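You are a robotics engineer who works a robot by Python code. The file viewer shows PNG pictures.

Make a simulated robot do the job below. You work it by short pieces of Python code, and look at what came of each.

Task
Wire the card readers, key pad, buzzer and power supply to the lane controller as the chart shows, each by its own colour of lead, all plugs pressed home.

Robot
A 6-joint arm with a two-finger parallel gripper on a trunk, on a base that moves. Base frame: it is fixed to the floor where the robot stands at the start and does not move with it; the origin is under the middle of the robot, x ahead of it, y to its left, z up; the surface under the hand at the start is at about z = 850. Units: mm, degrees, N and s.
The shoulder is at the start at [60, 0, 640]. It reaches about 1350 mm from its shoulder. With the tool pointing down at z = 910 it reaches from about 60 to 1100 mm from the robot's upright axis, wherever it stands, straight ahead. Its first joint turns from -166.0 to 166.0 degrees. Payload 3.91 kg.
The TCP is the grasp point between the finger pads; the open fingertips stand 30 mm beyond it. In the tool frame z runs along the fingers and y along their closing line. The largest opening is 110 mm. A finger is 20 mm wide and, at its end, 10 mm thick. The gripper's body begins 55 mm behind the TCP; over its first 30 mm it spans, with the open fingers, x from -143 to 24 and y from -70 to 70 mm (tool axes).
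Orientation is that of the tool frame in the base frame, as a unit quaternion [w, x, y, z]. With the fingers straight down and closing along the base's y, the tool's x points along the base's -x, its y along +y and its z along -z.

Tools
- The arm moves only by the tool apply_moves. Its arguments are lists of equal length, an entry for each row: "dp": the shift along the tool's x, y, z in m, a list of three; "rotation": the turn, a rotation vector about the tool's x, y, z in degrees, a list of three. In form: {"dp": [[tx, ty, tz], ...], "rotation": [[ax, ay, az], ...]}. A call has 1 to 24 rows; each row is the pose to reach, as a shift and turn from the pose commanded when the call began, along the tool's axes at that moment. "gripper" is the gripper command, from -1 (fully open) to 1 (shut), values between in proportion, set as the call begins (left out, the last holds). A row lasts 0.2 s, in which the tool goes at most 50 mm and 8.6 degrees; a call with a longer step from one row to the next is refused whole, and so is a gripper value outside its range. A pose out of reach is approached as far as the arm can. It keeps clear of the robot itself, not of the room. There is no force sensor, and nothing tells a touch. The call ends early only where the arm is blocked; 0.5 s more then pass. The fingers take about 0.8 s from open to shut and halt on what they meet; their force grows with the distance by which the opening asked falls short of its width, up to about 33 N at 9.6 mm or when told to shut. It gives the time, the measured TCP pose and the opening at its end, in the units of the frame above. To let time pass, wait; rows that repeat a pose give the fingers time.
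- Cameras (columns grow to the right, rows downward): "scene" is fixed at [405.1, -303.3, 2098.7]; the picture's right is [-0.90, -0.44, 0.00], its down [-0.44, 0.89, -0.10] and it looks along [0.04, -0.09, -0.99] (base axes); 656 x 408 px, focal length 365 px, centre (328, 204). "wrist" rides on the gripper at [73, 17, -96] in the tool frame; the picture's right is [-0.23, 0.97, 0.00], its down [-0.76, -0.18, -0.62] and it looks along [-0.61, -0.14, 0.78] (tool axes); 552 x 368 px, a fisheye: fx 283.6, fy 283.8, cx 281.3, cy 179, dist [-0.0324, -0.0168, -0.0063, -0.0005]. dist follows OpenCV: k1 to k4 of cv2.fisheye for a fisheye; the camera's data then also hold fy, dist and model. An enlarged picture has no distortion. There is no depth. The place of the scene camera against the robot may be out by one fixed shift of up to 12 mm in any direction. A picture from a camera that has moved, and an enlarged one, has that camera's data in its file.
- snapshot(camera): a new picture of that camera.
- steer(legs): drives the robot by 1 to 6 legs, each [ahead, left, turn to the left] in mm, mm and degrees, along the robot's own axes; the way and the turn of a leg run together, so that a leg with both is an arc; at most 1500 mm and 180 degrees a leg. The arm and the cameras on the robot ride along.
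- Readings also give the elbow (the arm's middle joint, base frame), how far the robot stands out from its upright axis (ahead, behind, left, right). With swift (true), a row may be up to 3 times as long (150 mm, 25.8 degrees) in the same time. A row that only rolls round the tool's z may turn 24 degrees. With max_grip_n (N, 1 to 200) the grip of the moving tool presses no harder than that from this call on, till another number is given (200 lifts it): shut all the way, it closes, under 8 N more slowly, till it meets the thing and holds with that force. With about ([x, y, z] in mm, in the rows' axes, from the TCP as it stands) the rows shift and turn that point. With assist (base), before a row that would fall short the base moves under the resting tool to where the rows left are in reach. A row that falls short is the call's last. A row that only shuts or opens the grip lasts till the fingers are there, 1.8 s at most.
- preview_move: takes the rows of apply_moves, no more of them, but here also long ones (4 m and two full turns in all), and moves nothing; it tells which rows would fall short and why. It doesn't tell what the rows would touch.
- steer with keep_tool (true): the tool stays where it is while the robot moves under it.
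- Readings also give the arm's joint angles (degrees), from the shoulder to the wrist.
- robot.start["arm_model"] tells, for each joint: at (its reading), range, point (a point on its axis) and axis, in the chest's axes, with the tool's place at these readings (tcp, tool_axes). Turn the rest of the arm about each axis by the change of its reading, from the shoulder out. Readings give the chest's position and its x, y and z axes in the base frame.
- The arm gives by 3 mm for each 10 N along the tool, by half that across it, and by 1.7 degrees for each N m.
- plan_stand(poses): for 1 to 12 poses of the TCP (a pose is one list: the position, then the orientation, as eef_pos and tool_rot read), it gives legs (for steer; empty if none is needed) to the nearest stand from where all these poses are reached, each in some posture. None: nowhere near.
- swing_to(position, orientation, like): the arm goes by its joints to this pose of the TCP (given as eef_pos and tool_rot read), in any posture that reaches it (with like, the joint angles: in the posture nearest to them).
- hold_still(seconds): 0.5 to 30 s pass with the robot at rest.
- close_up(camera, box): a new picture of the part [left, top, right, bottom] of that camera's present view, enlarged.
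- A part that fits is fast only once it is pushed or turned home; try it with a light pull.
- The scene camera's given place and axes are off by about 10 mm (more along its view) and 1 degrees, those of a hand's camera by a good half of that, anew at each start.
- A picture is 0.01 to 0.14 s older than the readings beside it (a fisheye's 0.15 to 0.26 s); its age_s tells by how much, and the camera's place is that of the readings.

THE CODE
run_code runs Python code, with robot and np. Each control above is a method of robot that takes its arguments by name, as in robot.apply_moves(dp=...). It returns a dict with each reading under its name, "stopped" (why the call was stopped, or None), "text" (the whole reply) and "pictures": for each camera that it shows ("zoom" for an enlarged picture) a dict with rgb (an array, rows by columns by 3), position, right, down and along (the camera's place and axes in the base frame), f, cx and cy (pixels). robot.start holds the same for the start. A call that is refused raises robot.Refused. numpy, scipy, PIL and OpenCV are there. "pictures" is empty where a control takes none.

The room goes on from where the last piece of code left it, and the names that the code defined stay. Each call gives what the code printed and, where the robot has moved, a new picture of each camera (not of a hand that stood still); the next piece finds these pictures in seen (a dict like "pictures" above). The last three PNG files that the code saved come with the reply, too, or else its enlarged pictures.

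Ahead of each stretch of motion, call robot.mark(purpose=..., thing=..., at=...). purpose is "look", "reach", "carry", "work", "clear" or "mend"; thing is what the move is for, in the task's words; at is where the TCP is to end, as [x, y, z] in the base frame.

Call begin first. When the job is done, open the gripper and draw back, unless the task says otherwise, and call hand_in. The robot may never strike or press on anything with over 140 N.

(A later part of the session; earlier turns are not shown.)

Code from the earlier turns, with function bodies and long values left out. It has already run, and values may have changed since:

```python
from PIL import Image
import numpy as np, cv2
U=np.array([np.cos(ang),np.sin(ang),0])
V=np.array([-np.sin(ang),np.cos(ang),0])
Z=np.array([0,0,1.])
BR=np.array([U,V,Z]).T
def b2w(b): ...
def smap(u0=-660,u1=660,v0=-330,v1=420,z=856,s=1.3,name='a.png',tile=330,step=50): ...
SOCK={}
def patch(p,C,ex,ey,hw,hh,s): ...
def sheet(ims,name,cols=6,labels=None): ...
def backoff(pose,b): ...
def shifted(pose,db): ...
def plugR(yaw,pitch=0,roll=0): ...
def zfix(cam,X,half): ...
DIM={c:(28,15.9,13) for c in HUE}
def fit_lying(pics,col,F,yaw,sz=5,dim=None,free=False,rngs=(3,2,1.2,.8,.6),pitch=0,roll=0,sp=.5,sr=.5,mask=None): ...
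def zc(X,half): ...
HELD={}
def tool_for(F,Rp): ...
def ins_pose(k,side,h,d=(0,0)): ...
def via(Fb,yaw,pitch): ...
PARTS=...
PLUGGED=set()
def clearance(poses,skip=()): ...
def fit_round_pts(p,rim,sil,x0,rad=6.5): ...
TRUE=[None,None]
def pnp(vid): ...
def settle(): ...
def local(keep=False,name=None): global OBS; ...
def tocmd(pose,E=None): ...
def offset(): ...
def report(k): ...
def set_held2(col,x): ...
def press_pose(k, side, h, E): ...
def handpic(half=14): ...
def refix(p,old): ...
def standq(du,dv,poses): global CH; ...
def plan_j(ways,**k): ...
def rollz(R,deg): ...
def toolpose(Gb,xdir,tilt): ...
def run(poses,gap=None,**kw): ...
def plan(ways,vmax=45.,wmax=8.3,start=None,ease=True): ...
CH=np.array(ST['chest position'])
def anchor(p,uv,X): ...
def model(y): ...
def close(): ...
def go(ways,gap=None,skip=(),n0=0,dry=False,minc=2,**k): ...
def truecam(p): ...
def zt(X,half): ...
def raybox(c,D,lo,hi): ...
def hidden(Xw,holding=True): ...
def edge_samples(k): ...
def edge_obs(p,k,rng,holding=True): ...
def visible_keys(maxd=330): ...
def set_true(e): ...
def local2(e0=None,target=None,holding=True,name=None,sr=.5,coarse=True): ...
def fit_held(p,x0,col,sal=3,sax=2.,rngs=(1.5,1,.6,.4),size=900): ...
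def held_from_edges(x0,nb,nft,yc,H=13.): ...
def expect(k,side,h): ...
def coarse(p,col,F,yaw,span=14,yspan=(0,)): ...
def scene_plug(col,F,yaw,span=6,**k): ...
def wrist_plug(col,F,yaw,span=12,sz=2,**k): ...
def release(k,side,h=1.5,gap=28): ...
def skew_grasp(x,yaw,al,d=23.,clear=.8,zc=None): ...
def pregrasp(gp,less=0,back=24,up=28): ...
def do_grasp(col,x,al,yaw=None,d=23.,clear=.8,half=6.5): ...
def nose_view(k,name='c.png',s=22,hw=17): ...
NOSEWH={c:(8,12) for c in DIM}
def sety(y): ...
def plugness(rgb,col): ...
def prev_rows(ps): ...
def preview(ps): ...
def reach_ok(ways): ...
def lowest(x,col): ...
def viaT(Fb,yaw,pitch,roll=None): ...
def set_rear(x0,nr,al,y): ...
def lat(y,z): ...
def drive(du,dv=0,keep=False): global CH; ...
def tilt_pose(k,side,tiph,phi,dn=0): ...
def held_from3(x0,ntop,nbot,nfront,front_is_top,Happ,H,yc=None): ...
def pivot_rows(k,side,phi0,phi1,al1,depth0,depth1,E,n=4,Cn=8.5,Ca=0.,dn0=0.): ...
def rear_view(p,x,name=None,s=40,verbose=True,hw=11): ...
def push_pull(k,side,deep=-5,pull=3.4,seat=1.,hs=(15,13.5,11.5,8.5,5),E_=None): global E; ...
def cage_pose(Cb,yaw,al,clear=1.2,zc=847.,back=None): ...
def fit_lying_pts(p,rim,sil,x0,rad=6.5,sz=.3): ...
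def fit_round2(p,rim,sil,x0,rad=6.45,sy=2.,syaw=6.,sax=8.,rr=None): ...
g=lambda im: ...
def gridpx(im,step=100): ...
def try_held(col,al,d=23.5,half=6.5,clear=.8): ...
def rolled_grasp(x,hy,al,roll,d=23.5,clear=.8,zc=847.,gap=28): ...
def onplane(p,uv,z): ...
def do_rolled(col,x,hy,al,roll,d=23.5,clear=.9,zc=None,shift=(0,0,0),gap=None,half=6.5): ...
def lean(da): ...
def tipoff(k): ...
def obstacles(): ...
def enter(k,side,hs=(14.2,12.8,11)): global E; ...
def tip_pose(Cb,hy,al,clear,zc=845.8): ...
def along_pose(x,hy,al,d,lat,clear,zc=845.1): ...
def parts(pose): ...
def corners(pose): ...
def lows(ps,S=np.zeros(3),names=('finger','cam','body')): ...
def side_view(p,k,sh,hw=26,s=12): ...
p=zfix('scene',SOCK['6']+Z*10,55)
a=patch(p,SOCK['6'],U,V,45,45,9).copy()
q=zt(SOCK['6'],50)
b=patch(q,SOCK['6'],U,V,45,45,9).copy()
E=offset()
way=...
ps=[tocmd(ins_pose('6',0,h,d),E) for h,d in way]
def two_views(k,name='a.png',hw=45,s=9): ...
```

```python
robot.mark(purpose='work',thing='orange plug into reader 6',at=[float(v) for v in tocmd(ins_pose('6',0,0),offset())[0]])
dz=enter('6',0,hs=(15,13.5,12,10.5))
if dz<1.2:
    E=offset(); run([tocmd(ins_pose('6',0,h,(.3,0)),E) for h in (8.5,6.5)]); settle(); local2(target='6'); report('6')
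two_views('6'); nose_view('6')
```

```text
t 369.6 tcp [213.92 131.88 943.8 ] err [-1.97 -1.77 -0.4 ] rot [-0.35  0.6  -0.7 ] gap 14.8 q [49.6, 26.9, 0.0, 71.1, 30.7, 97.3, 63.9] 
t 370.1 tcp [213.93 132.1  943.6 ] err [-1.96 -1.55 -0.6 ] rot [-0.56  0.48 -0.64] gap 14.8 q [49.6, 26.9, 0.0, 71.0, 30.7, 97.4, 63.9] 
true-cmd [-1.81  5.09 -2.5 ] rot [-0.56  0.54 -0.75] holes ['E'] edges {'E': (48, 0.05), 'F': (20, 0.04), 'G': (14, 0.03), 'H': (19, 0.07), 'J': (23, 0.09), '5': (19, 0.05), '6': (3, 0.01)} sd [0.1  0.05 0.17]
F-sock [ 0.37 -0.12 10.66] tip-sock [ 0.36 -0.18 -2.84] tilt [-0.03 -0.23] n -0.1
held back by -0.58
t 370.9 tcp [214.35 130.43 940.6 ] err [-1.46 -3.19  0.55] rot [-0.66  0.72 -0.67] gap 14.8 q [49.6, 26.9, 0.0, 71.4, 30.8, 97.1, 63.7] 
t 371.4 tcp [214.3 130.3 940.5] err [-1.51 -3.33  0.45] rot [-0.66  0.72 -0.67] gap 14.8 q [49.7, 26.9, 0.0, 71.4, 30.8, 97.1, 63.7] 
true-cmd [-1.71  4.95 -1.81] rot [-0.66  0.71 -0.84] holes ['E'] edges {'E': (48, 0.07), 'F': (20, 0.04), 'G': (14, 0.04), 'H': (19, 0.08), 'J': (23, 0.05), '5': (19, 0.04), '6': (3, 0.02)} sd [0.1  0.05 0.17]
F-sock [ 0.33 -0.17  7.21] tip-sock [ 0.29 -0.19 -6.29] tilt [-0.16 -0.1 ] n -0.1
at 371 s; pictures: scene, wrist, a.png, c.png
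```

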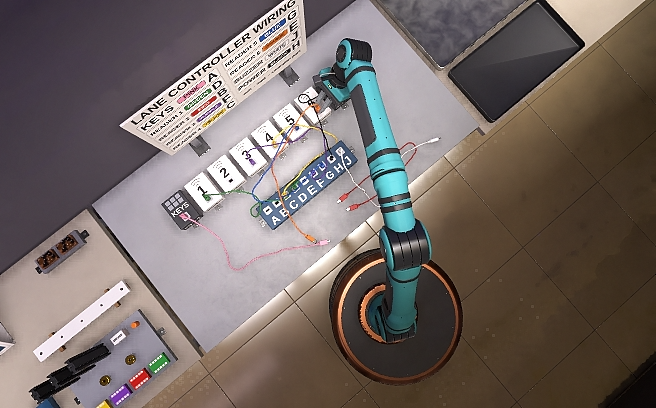

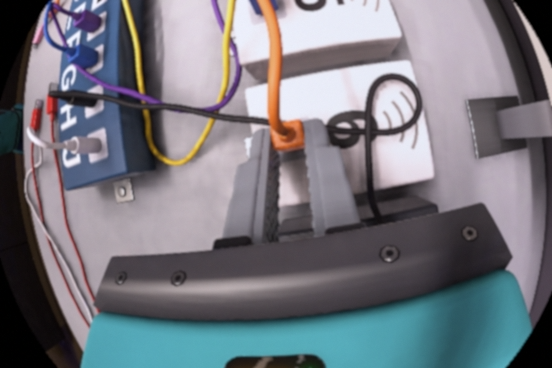

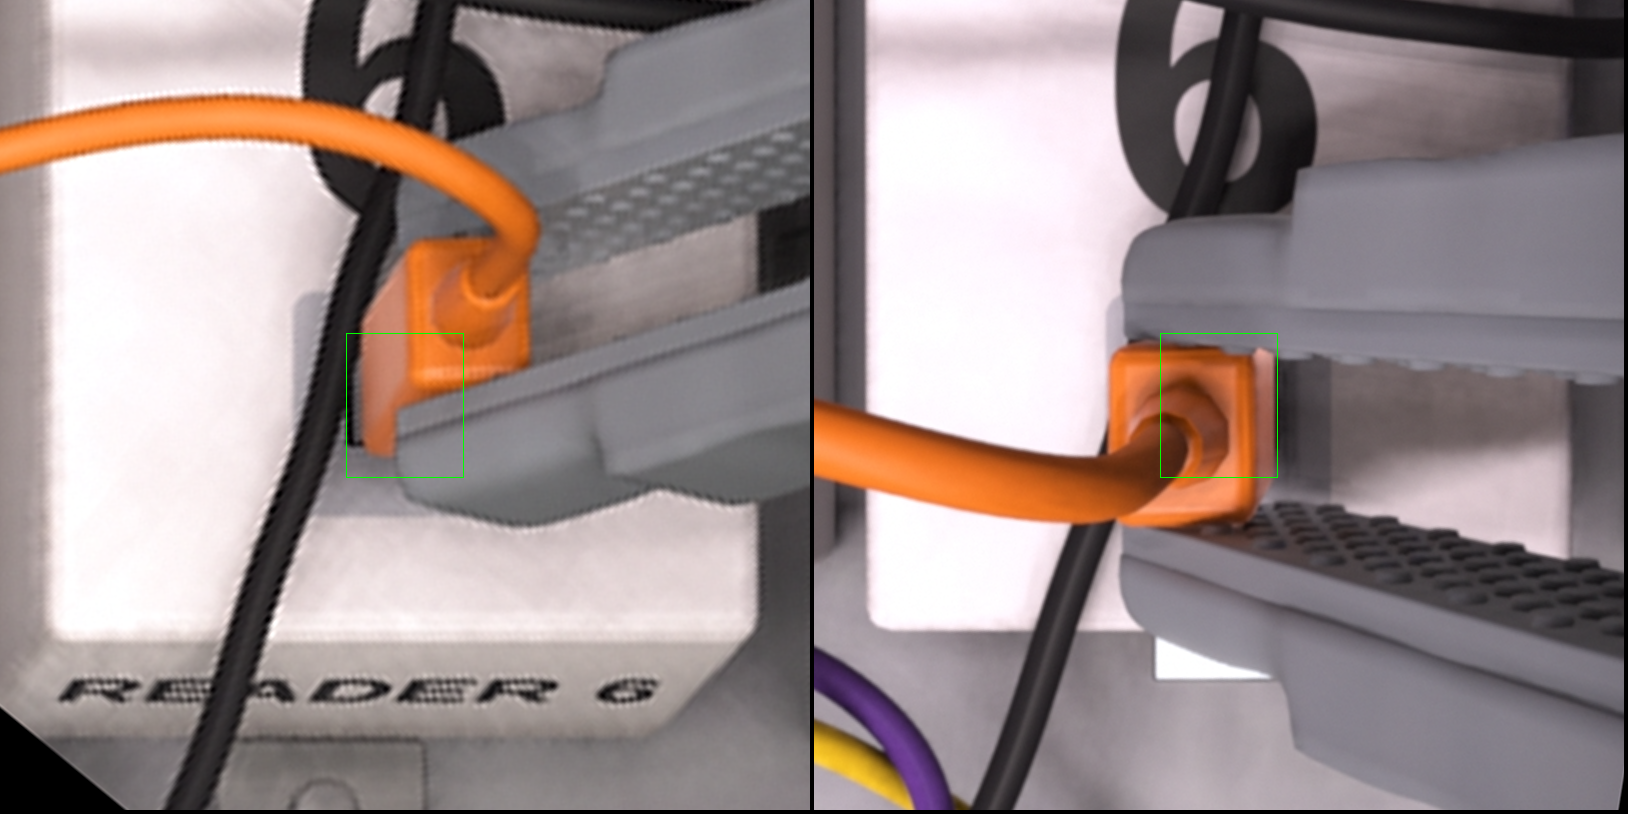

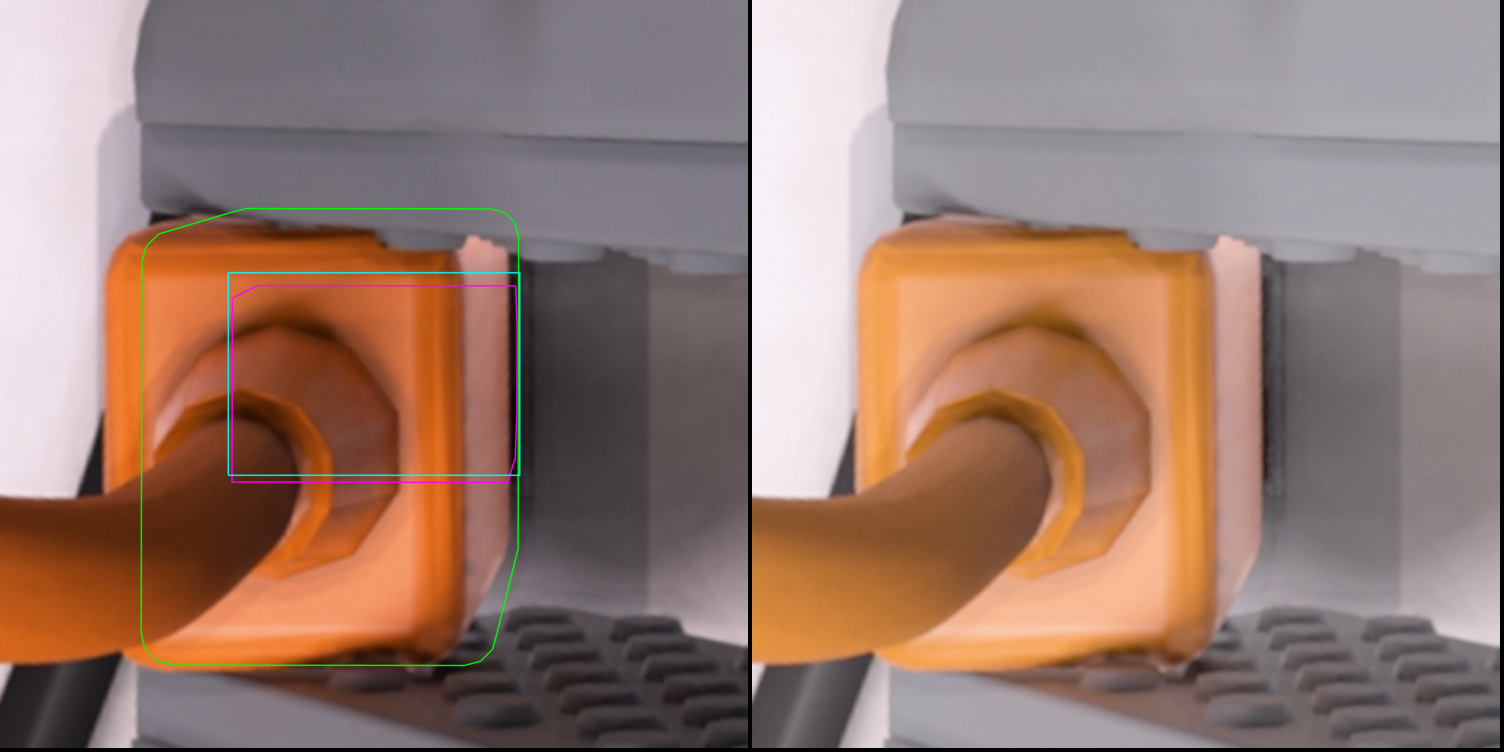

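```python
E=offset(); d=(.7,-.5)
ps=[tocmd(ins_pose('6',0,h,d),E) for h in (6,5,4,3,2,1)]+[shifted(press_pose('6',0,h,E),[.5,-.3,0]) for h in (-1,-3,-5,-5)]
assert preview(ps); run(ps); settle(); local2(expect('6',0,1),target='6'); report('6'); two_views('6')
```

```text
t 373.4 tcp [214.04 129.64 933.1 ] err [-0.45 -3.81  5.21] rot [-0.48  0.65 -0.32] gap 14.8 q [49.6, 27.0, 0.0, 72.0, 30.7, 96.4, 62.7] 
t 373.9 tcp [213.95 129.6  933.1 ] err [-0.54 -3.85  5.21] rot [-0.39  0.59 -0.35] gap 14.8 q [49.6, 27.0, 0.0, 72.1, 30.6, 96.4, 62.7] 
true-cmd [-0.57  4.93  3.32] rot [-0.36  0.77 -0.44] holes ['E'] edges {'E': (47, 0.07), 'F': (20, 0.06), 'G': (14, 0.02), 'H': (19, 0.09), 'J': (23, 0.06), '5': (18, 0.06), '6': (4, 0.0)} sd [0.1  0.05 0.17]
F-sock [ 0.26 -0.23  0.13] tip-sock [  0.24  -0.16 -13.37] tilt [-0.06  0.3 ] n 0.4
at 374 s; pictures: scene, wrist, a.png
```

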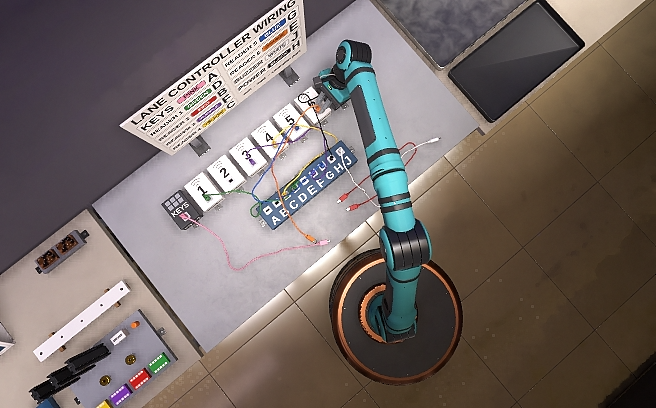

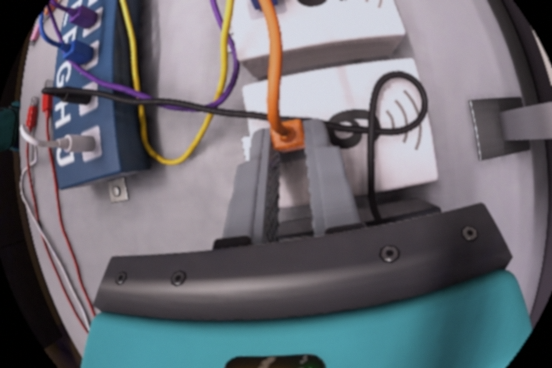

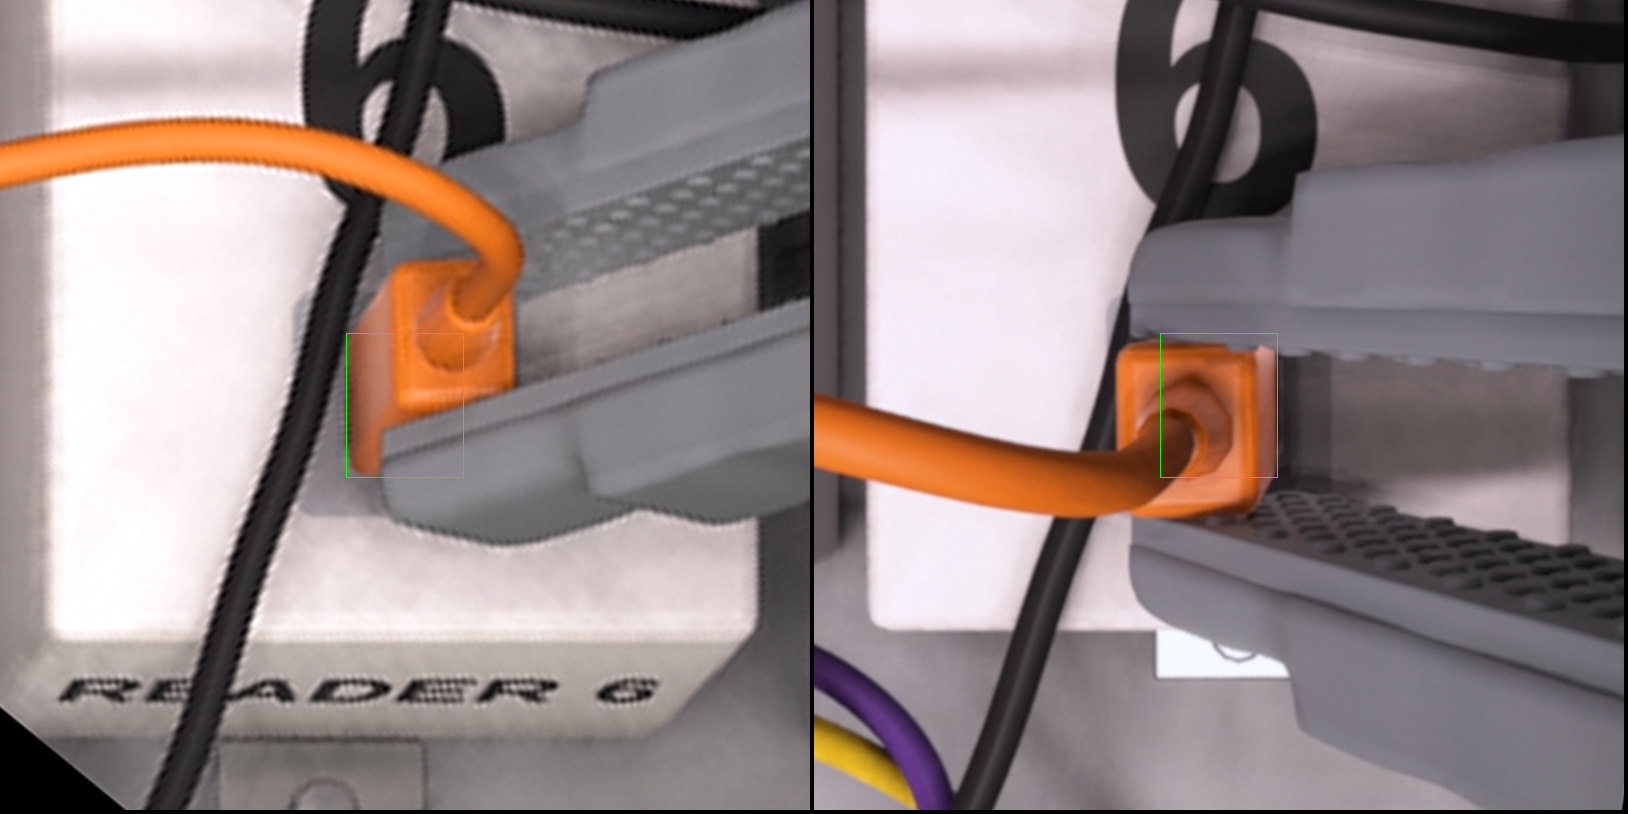

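```python
run([press_pose('6',0,h,E) for h in (0,3.9)]); settle(); local2(expect('6',0,1),target='6'); report('6')
F=TRUE[0]+TRUE[1]@HELD['F']; h=(F-SOCK['6'])[2]; print('seat %.2f stretch %.2f'%(h,3.9-h)); two_views('6')
smap(-400,160,-300,100,850,2.6,'m1.png')
```

```text
t 374.6 tcp [212.98 131.03 933.9 ] err [-2.36 -2.72 -2.89] rot [-0.94  0.55 -0.18] gap 14.8 q [49.5, 27.1, 0.0, 71.7, 30.3, 96.9, 63.0] 
t 375.1 tcp [212.89 130.98 933.9 ] err [-2.46 -2.76 -2.89] rot [-0.86  0.46 -0.27] gap 14.8 q [49.5, 27.1, 0.0, 71.8, 30.3, 96.8, 63.1] 
true-cmd [-1.55  4.97 -5.52] rot [-0.92  0.53 -0.35] holes ['E'] edges {'E': (47, 0.07), 'F': (20, 0.06), 'G': (14, 0.02), 'H': (18, 0.09), 'J': (23, 0.06), '5': (17, 0.06), '6': (4, 0.0)} sd [0.1  0.05 0.18]
F-sock [ 0.24 -0.11  0.18] tip-sock [  0.28  -0.17 -13.32] tilt [ 0.17 -0.26] n 0.5
seat 0.18 stretch 3.72
at 375 s; pictures: scene, wrist, a.png, m1.png
```

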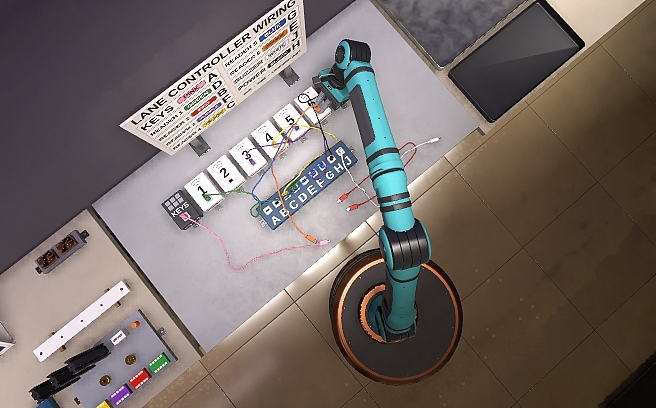

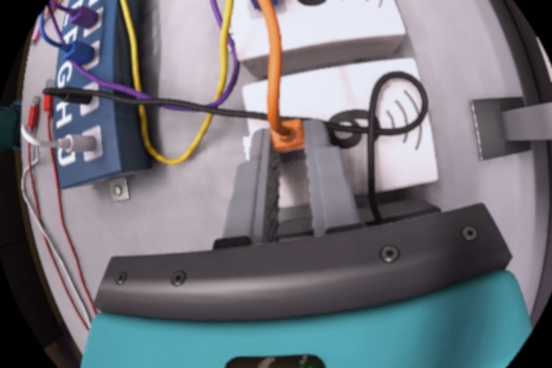

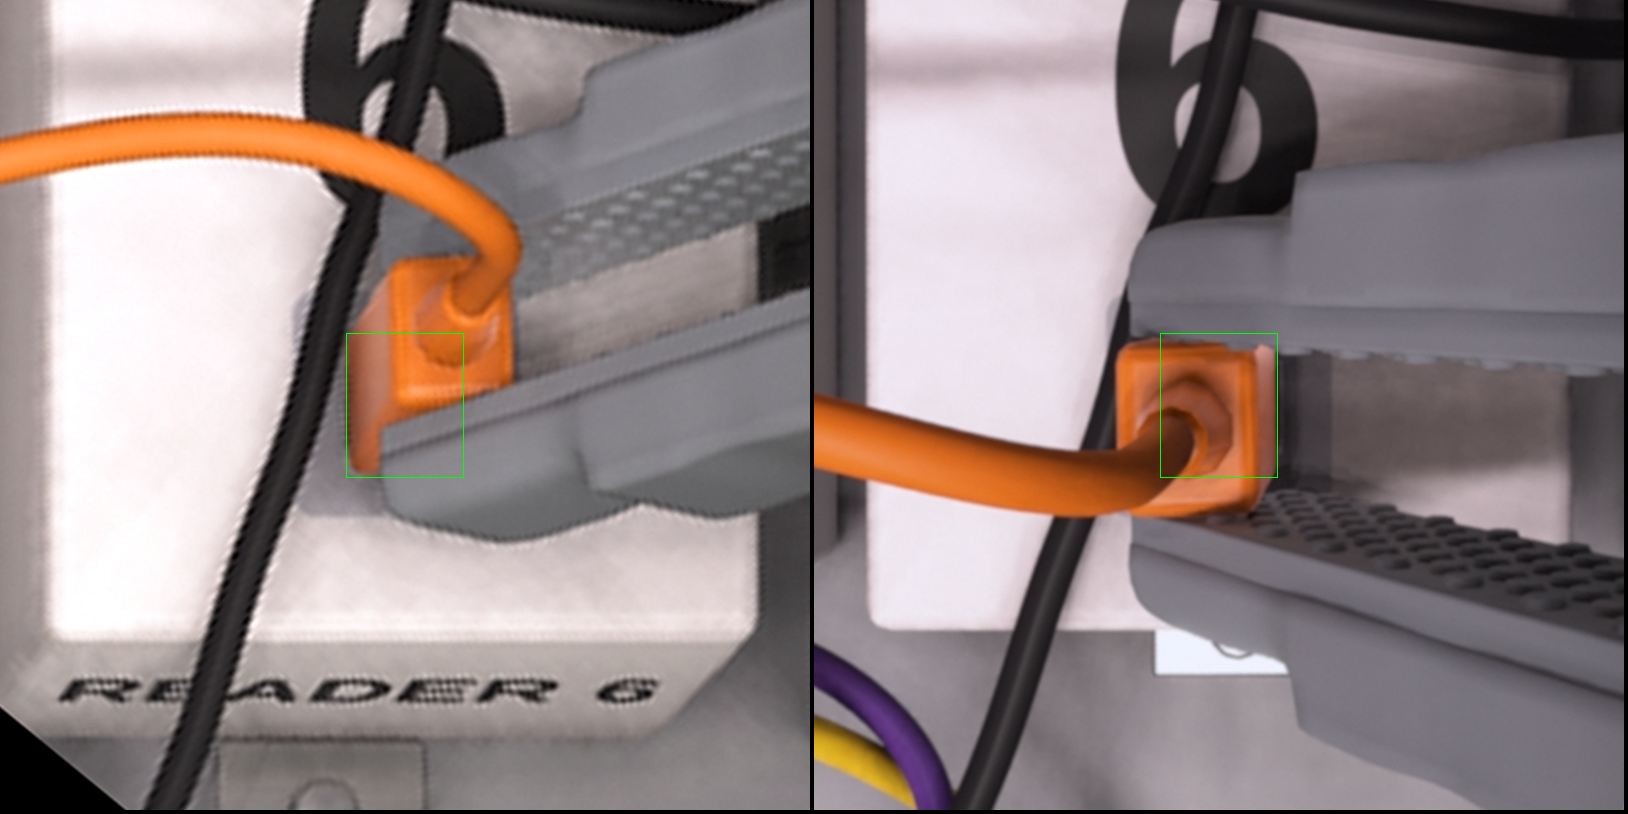

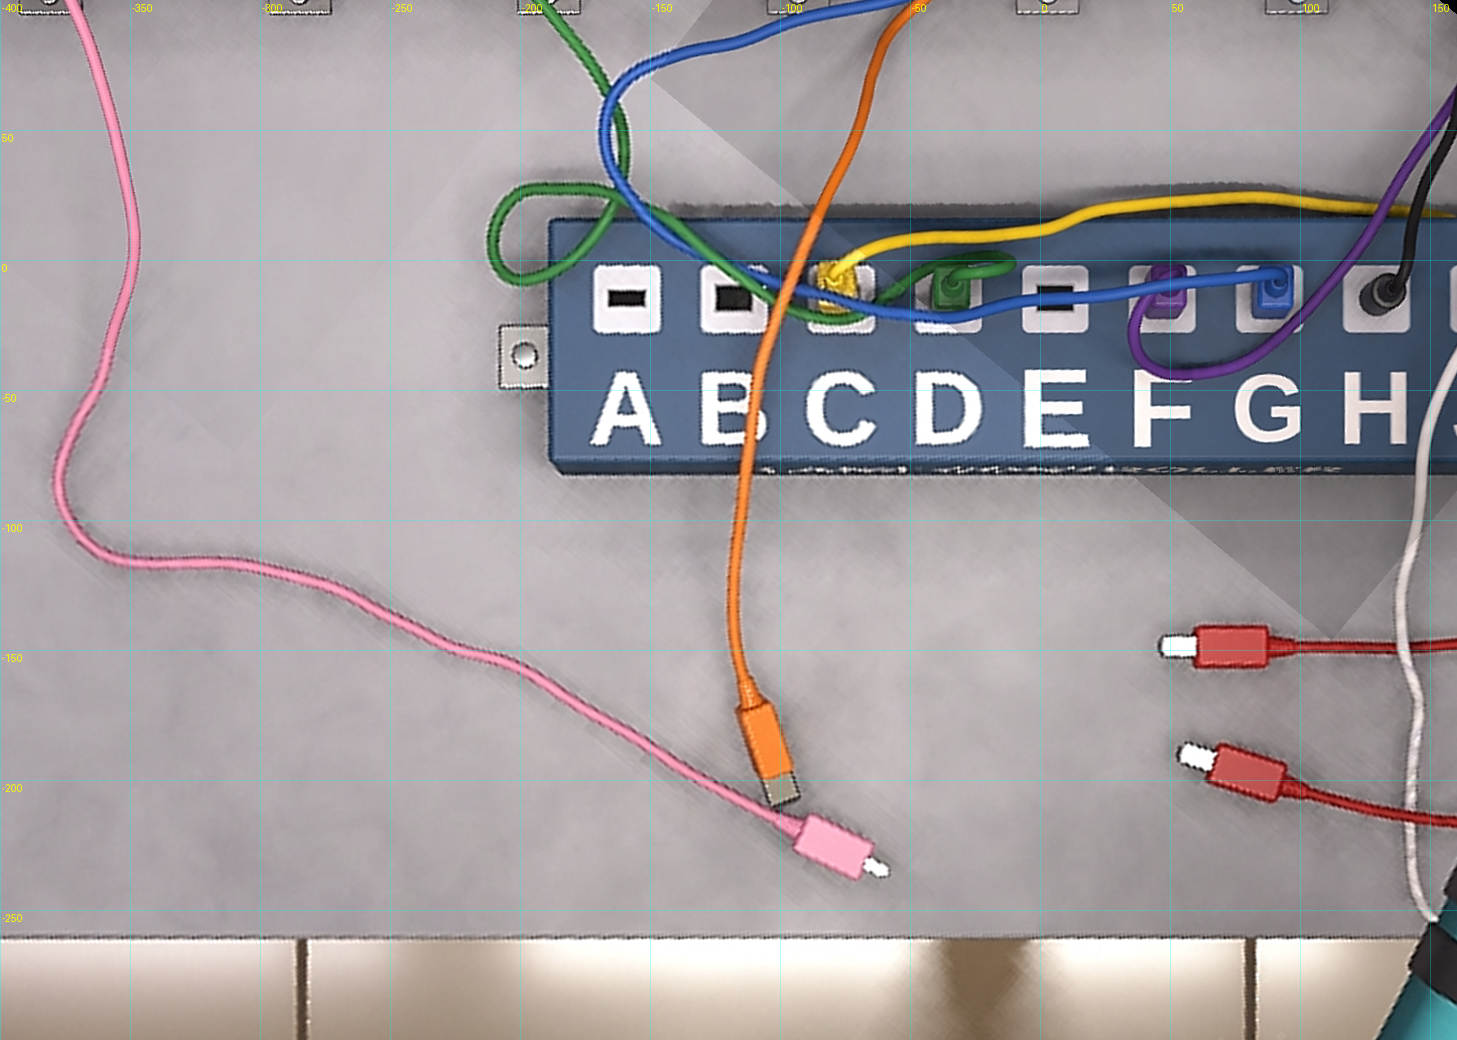

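```python
PLUGGED.add('6')
p=zfix('scene',b2w([-105,-186,855]),40); Image.fromarray(patch(p,b2w([-105,-186,855]),U,V,36,36,14)).save('a.png')
for pr in (0,):
    xl,ov=scene_plug('orange',(-102,-197),-73,roll=90,sp=20,sr=20)
sheet(ov,'b.png')
```

```text
coarse 0.75 [-102.  -197.   852.5] -73
orange [-102.1  -196.98  852.5   -71.72  -15.03   97.85   28.     15.9    13.  ] [81] 80 0.04 sd [0.1  0.22 0.05 0.27 2.   0.37]
at 375 s; pictures: a.png, b.png
```

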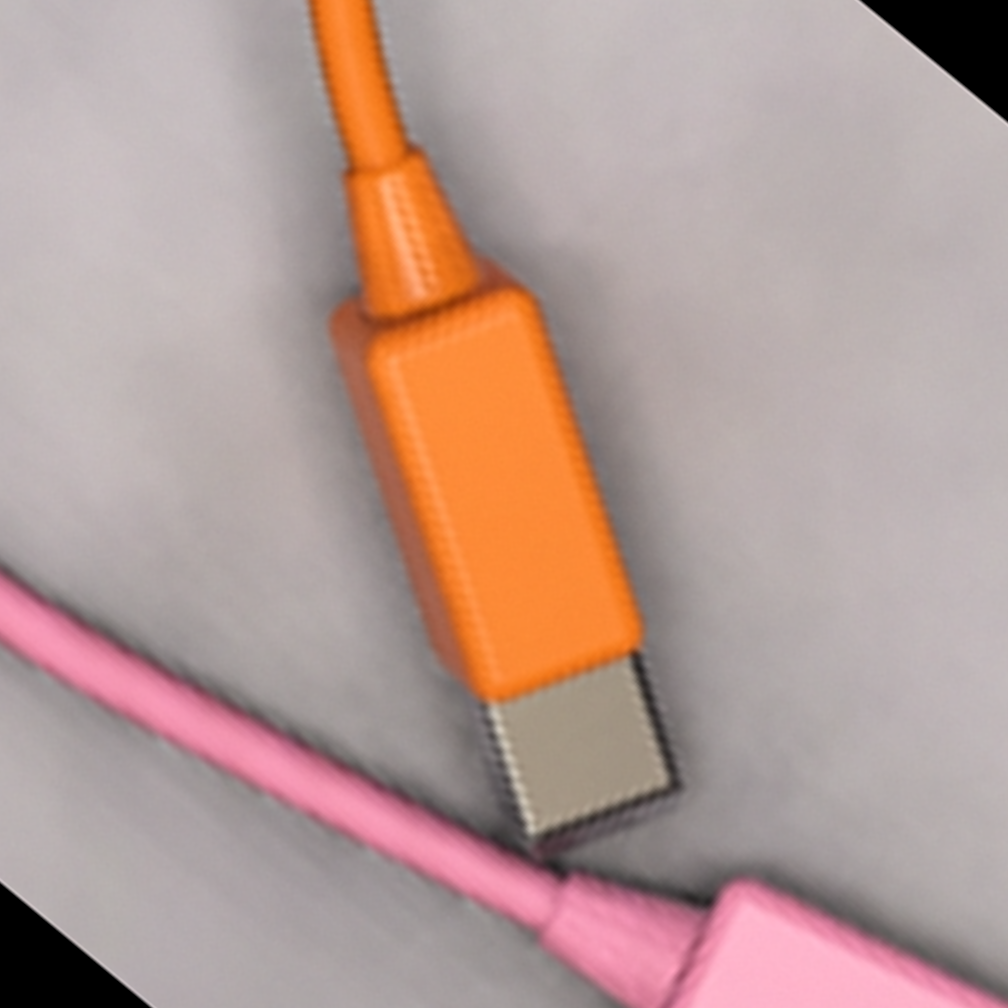

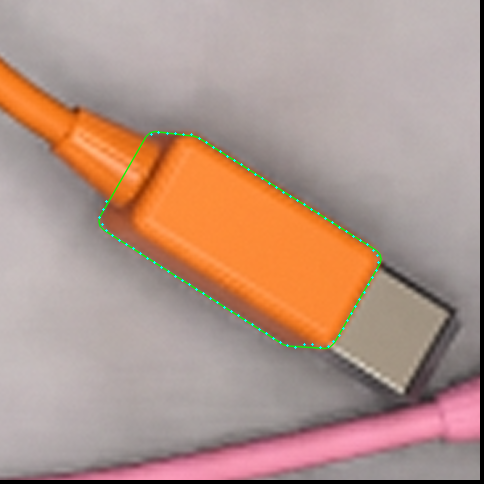

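```python
p=zfix('scene',b2w([-105,-186,855]),40)
xl,ov=fit_lying([p],'orange',np.array([-102,-197,854.5]),-72,sz=.1,pitch=15,roll=82,sp=8,sr=8)
print(plugR(*xl[3:6]).T@BR)
HSAVE=dict(HELD); CH0=CH.copy()
def held_narrow(al,d=23.5): 
    a=np.radians(al); p=np.array([-np.sin(a),0,np.cos(a)]); n=np.array([-np.cos(a),0,-np.sin(a)])
    set_held2('orange',[*(np.array([10,0,30])+d*p+7.*n+[0,-.4,0]),al,0,0])
held_narrow(44)
P_={'g60':via(xl[:3],-72,15),'g60up':via(xl[:3]+[0,20,30],-72,15),'mid':via([-60,-110,980],-80,50),'Eh':ins_pose('E',-90,90),'E':ins_pose('E',-90,0)}
for du,dv in [(0,0),(-100,0),(-150,0),(-200,0),(-300,0),(-400,0),(-200,-100),(100,0),(200,0),(300,0)]: standq(du,dv,P_)
for k in ('g60','E'): clearance([P_[k]]); parts(P_[k])
HELD.update(HSAVE)
```

```text
orange [-102.14 -197.09  854.5   -71.96   16.63   81.59   28.     15.9    13.  ] [81] 76 0.03 sd [0.09 0.16 0.1  0.27 1.43 0.35]
[[ 0.3  -0.91 -0.29]
 [ 0.23 -0.22  0.95]
 [-0.93 -0.35  0.14]]
0 0 g60:-4/97/172 g60up:-4/101/171 mid:0/80/171 Eh:7/34/169 E:10/24/166
-100 0 g60:-9/96/163 g60up:-9/99/162 mid:1/80/160 Eh:20/37/149 E:26/28/142
-150 0 g60:-11/95/158 g60up:-11/99/158 mid:1/80/155 Eh:25/39/142 E:32/30/133
-200 0 g60:-14/94/154 g60up:-13/98/153 mid:2/80/150 Eh:30/41/135 E:37/33/126
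-300 0 g60:-18/92/145 g60up:-18/96/145 mid:2/81/141 Eh:35/46/124 E:42/38/116
-400 0 g60:-21/90/138 g60up:-21/94/137 mid:2/82/133 Eh:38/50/118 E:44/44/109
-200 -100 g60:-13/97/155 g60up:-13/100/154 mid:1/81/153 Eh:26/39/141 E:32/31/133
100 0 g60:0/98/-179 g60up:0/101/-179 mid:0/80/-178 Eh:-7/34/-169 E:-10/24/-166
200 0 g60:4/98/-171 g60up:4/102/-171 mid:0/80/-168 Eh:-20/37/-150 E:-26/28/-142
300 0 g60:8/99/-164 g60up:8/102/-164 mid:-1/81/-159 Eh:-30/41/-135 E:-37/33/-126
clear [(8.2, ('finger', 'table'), 0)]
    finger [-144. -197.  854.] [ -83. -125.  937.] low at [-130. -180.  854.]
    body [-202. -181.  919.] [-47. -72. 991.] low at [-193. -142.  919.]
    bulge [-133. -268.  979.] [ -51. -188. 1044.] low at [-119. -250.  979.]
    cam [-147.  -56.  919.] [-118.  -24.  952.] low at [-142.  -47.  919.]
    wrist [-201. -146.  974.] [ -83.    0. 1126.] low at [-147.  -59.  974.]
clear [(8.1, ('finger', 'ctrl'), 0), (10.6, ('finger', 'plugF'), 0), (11.4, ('finger', 'plugD'), 0), (12.8, ('bulge', 'table'), 0)]
    finger [-18. -87. 897.] [ 26. -14. 972.] low at [-18. -28. 897.]
    body [ -66. -136.  949.] [  74.  -63. 1022.] low at [-66. -97. 949.]
    bulge [ -29. -210.  858.] [  37. -153.  930.] low at [   4. -191.  858.]
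    cam [   8.  -73. 1049.] [  38.  -43. 1076.] low at [  31.  -70. 1049.]
    wrist [ -48. -253.  987.] [  56.  -98. 1142.] low at [   4. -173.  987.]
at 375 s; pictures: 1560_zoom.png
```

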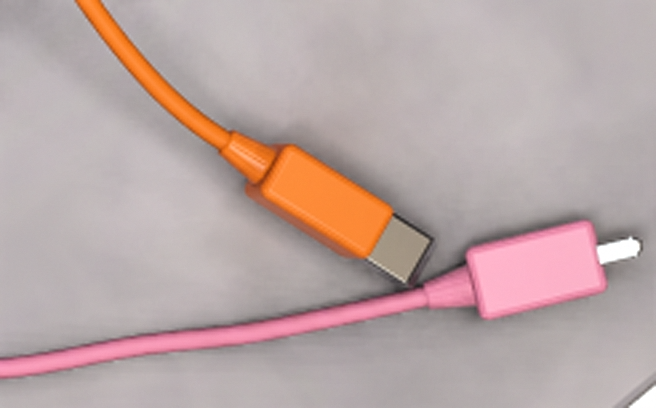

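```python
cur=press_pose('6',0,.3,E)
ways=[shifted(cur,[-2,0,72]),toolpose([180,85,1028],160,-14)]
ps=go(ways,dry=True,start=cur); lows(ps,names=('finger','bulge'))
robot.mark(purpose='clear',thing='orange plug in reader 6',at=[float(v) for v in ways[-1][0]])
run([cur],gap=26); r=go(ways)
robot.mark(purpose='reach',thing='free orange plug',at=[float(v) for v in b2w([-108,-178,885])])
r=drive(-200); settle()
smap(-400,460,-300,280,850,1.8,'m1.png')
p=zfix('scene',b2w([-105,-186,855]),40)
xl,ov=fit_lying([p],'orange',np.array([-102,-197,854.5]),-72,sz=.1,pitch=15,roll=82,sp=8,sr=8)
```

```text
qmin [45. 17.  0. 63. 14. 91. 63.  0.] qmax [ 50.  28.   0.  72.  31. 102.  89.   0.] maxstep [1. 3. 0. 4. 5. 3. 6. 0.]
clear [(-2.3, ('finger', 'plug6'), 0), (7.8, ('bulge', 'plugP'), 0), (24.0, ('bulge', 'devP'), 0)]
rows 7
0 finger [207 112 922] bulge [374 137 913]
1 finger [206 112 961] bulge [373 137 952]
2 finger [201 106 996] bulge [369 123 994]
3 finger [ 200  137 1009] bulge [ 363   95 1022]
4 finger [ 199  123 1016] bulge [ 355   67 1043]
5 finger [ 197  110 1020] bulge [ 315   84 1059]
6 finger [ 180   61 1021] bulge [ 288   11 1065]
t 375.9 tcp [214.13 132.63 932.8 ] err [-1.22 -1.11 -0.39] rot [-0.33  0.42 -0.26] gap 26.1 q [49.5, 26.9, 0.0, 72.1, 30.5, 96.2, 62.7] 
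qmin [45. 17.  0. 63. 14. 91. 63.  0.] qmax [ 50.  28.   0.  72.  31. 102.  89.   0.] maxstep [1. 3. 0. 4. 5. 3. 6. 0.]
clear [(-2.3, ('finger', 'plug6'), 0), (7.8, ('bulge', 'plugP'), 0), (24.0, ('bulge', 'devP'), 0)]
rows 7
t 378.0 tcp [ 184.74   81.95 1051.8 ] err [-0.94 -0.99 -0.46] rot [-0.2   0.6  -0.36] gap 26.1 q [45.3, 16.5, 0.0, 72.1, 14.5, 91.8, 89.3] 
base [21.9 37.5 -0.1] [-221.54 -695.35    0.  ] None
t 379.9 tcp [ -15.28   80.57 1052.  ] err [-1.62 -6.58 -0.26] rot [-0.28  0.67 -0.14] gap 26.1 q [45.3, 16.5, 0.0, 72.2, 14.5, 91.8, 89.3] 
t 380.4 tcp [ -14.96   80.6  1051.9 ] err [-1.31 -6.55 -0.36] rot [-0.28  0.67 -0.14] gap 26.1 q [45.3, 16.5, 0.0, 72.2, 14.5, 91.8, 89.3] 
orange [-102.  -197.   854.5  -72.    15.    82.    28.    15.9   13. ] [0] 0 9 sd [10.  10.   0.1 15.   8.   8. ]
at 380 s; pictures: scene, wrist, m1.png
```

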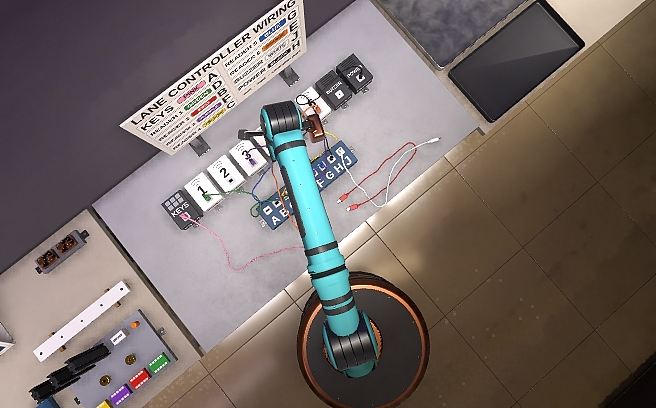

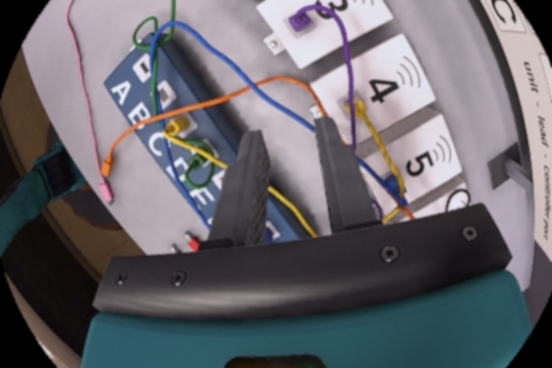

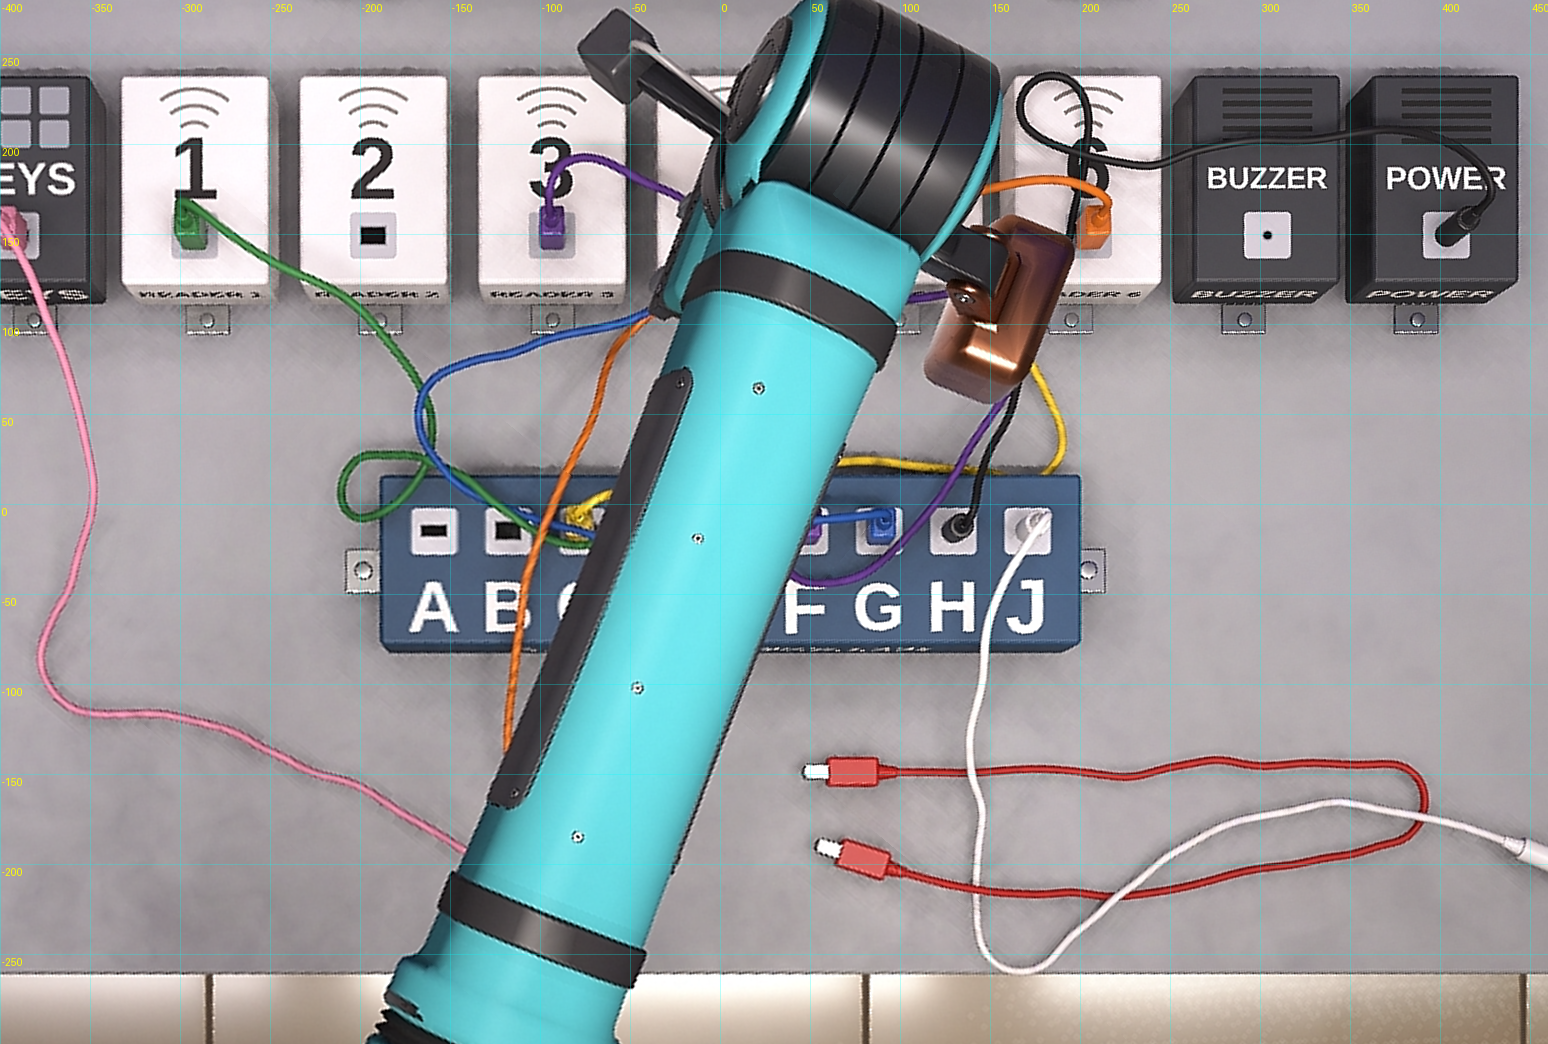

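```python
xl=np.array([-102.1,-197.1,854.5,-72,16.6,81.6])
def held_narrow(al,d=23.,c=8.): 
    a=np.radians(al); p=np.array([-np.sin(a),0,np.cos(a)]); n=np.array([-np.cos(a),0,-np.sin(a)])
    set_held2('orange',[*(np.array([10,0,30])+d*p+c*n+[0,-.4,0]),al,0,0])
held_narrow(42.5)
S=np.array([13.5,3.5,1.])
gp=tool_for(b2w(xl[:3]+S),plugR(-72,16.6,-5)); print(gp[1][:,1]@BR,gp[1][:,2]@BR)
pg=shifted(backoff(gp,12),[0,0,20])
ways=[toolpose([-70,-70,1010],125,10),shifted(backoff(gp,20),[4,0,62]),pg]
ps=go(ways,dry=True); clearance([shifted(q,-S) for q in ps]); lows(ps,S)
print(prev_rows(ps+[gp]))
```

```text
[ 0.94  0.33 -0.08] [ 0.1  -0.51 -0.86]
qmin [ 36.   2.   0.  74. -13.  87.  93.   0.] qmax [ 45.  15.   0. 107.  12. 105. 148.   0.] maxstep [1. 3. 0. 5. 4. 4. 8. 0.]
clear []
rows 11
clear []
0 finger [ -39   49 1020] cam [ -77  124 1160] body [ -29   -8 1100]
1 finger [ -51   22 1019] cam [ -88  104 1155] body [ -53  -34 1101]
2 finger [ -63   -7 1017] cam [ -97   85 1148] body [ -77  -58 1100]
3 finger [ -89  -23 1014] cam [-126   53 1137] body [-133  -48 1099]
4 finger [ -99  -53 1008] cam [-133   35 1124] body [-150  -67 1092]
5 finger [ -72  -59 1001] cam [-139   17 1107] body [ -48   -7 1082]
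6 finger [-76 -90 989] cam [-141    1 1084] body [ -51  -33 1065]
7 finger [ -80 -120  972] cam [-139  -14 1055] body [ -53  -56 1042]
8 finger [ -85 -150  945] cam [-138  -32 1014] body [ -54  -81 1008]
9 finger [ -89 -160  903] cam [-141  -39  970] body [-58 -90 965]
10 finger [ -90 -161  882] cam [-142  -40  948] body [-59 -91 943]
every row is in reach
at 380 s; pictures: scene, wrist
```

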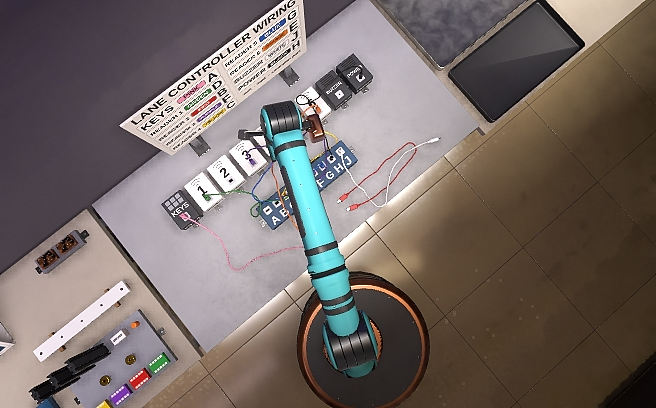

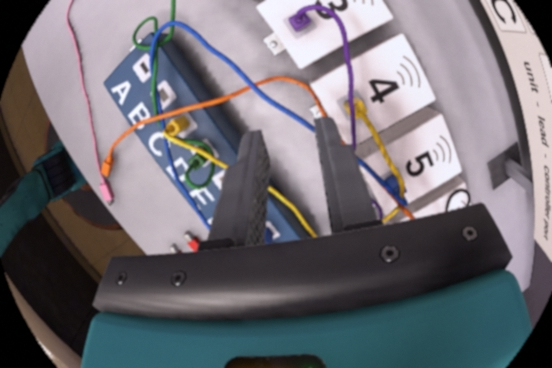

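```python
r=go(ways); settle()
Fc=xl[:3]+S
p=zc(b2w(Fc)-14*plugR(-72,16.6)[:,0],34); f,y=coarse(p,'orange',Fc,-72,8)
p=zc(b2w(f)-14*plugR(-72,16.6)[:,0],26)
x,ov=fit_lying([p],'orange',np.r_[f[:2],Fc[2]],-72,sz=2,pitch=16.6,roll=81.6,sp=3,sr=2)
sheet(ov,'a.png')
```

```text
qmin [ 36.   2.   0.  74. -13.  87.  93.   0.] qmax [ 45.  15.   0. 107.  12. 105. 148.   0.] maxstep [1. 3. 0. 5. 4. 4. 8. 0.]
clear []
rows 11
t 383.6 tcp [ -99.92 -163.01  917.3 ] err [-2.46 -5.8   1.86] rot [-0.2   0.74 -0.24] gap 26.1 q [36.0, 1.8, 0.0, 107.3, -11.5, 99.8, 148.0] 
t 384.1 tcp [-100.18 -162.68  917.  ] err [-2.71 -5.48  1.56] rot [-0.2   0.74 -0.24] gap 26.1 q [36.0, 1.9, 0.0, 107.3, -11.5, 99.7, 148.0] 
coarse 0.65 [ -86.6 -199.6  855.5] -72
orange [ -87.37 -196.3   854.23  -70.79   16.2    82.51   28.     15.9    13.  ] [76] 73 0.03 sd [0.32 1.17 0.74 0.4  0.71 0.62]
at 384 s; pictures: scene, wrist, a.png
```

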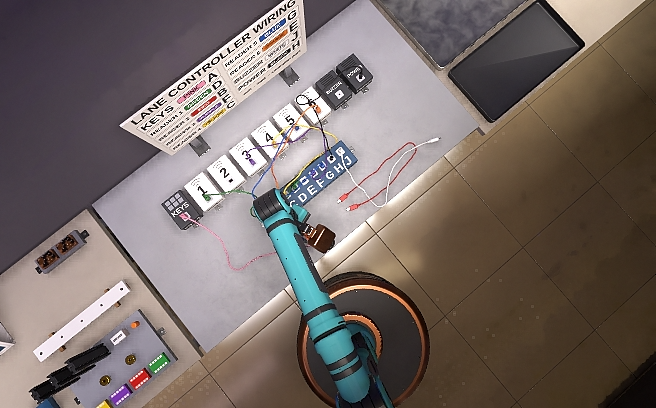

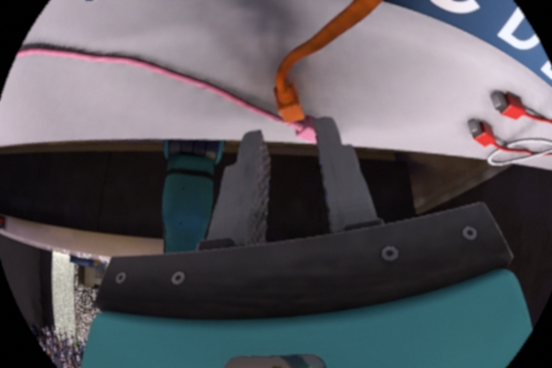

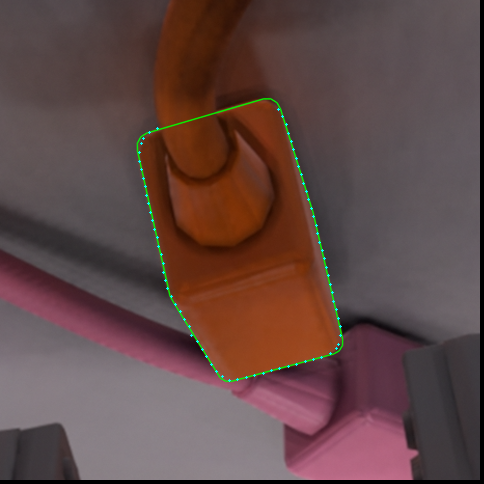

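```python
gp=tool_for(b2w(x[:3]),plugR(x[3],x[4],-6))
ps=plan([shifted(backoff(gp,4),[0,0,7]),gp],vmax=17,wmax=3); assert preview(ps); clearance([shifted(q,[-14.7,-1,0]) for q in ps])
run(ps); r=close(); settle()
DIM['orange']=(28,13,15.9); NOSEWH['orange']=(12,8)
x0=HELD['x'].copy(); hp=handpic(); rear_view(hp,x0,'b.png',hw=14,s=32);
```

```text
clear [(5.2, ('finger', 'table'), 2)]
t 385.2 tcp [ -98.43 -171.98  886.5 ] err [-3.04 -6.14  2.85] rot [-0.37  0.59 -0.18] gap 26.1 q [36.1, 2.2, 0.0, 110.5, -11.8, 96.9, 146.8] 
t 385.8 tcp [-100.86 -170.22  884.8 ] err [-5.47 -4.37  1.15] rot [-0.47  0.55 -0.17] gap 11.6 q [36.1, 2.2, 0.0, 110.5, -11.8, 96.9, 146.8] 
t 386.3 tcp [-100.82 -170.31  884.8 ] err [-5.43 -4.46  1.15] rot [-0.47  0.55 -0.17] gap 11.6 q [36.1, 2.2, 0.0, 110.5, -11.8, 96.9, 146.8] 
n edges at y -5.5 -3 : 11.61(4) 10.45(3) 10.11(3) 9.02(2) -11.23(3)
n edges at y 3 5.2 : 13.11(3) 12.30(7) 9.20(3) 8.27(2) -5.86(7)
y edges at n -5 -3 : -9.92(3) -6.39(2) 6.86(6) 7.36(3) 8.45(3)
y edges at n 2 5 : -7.17(3) -6.83(2) -6.45(4) -6.05(4) 6.30(2)
at 386 s; pictures: scene, wrist, b.png
```

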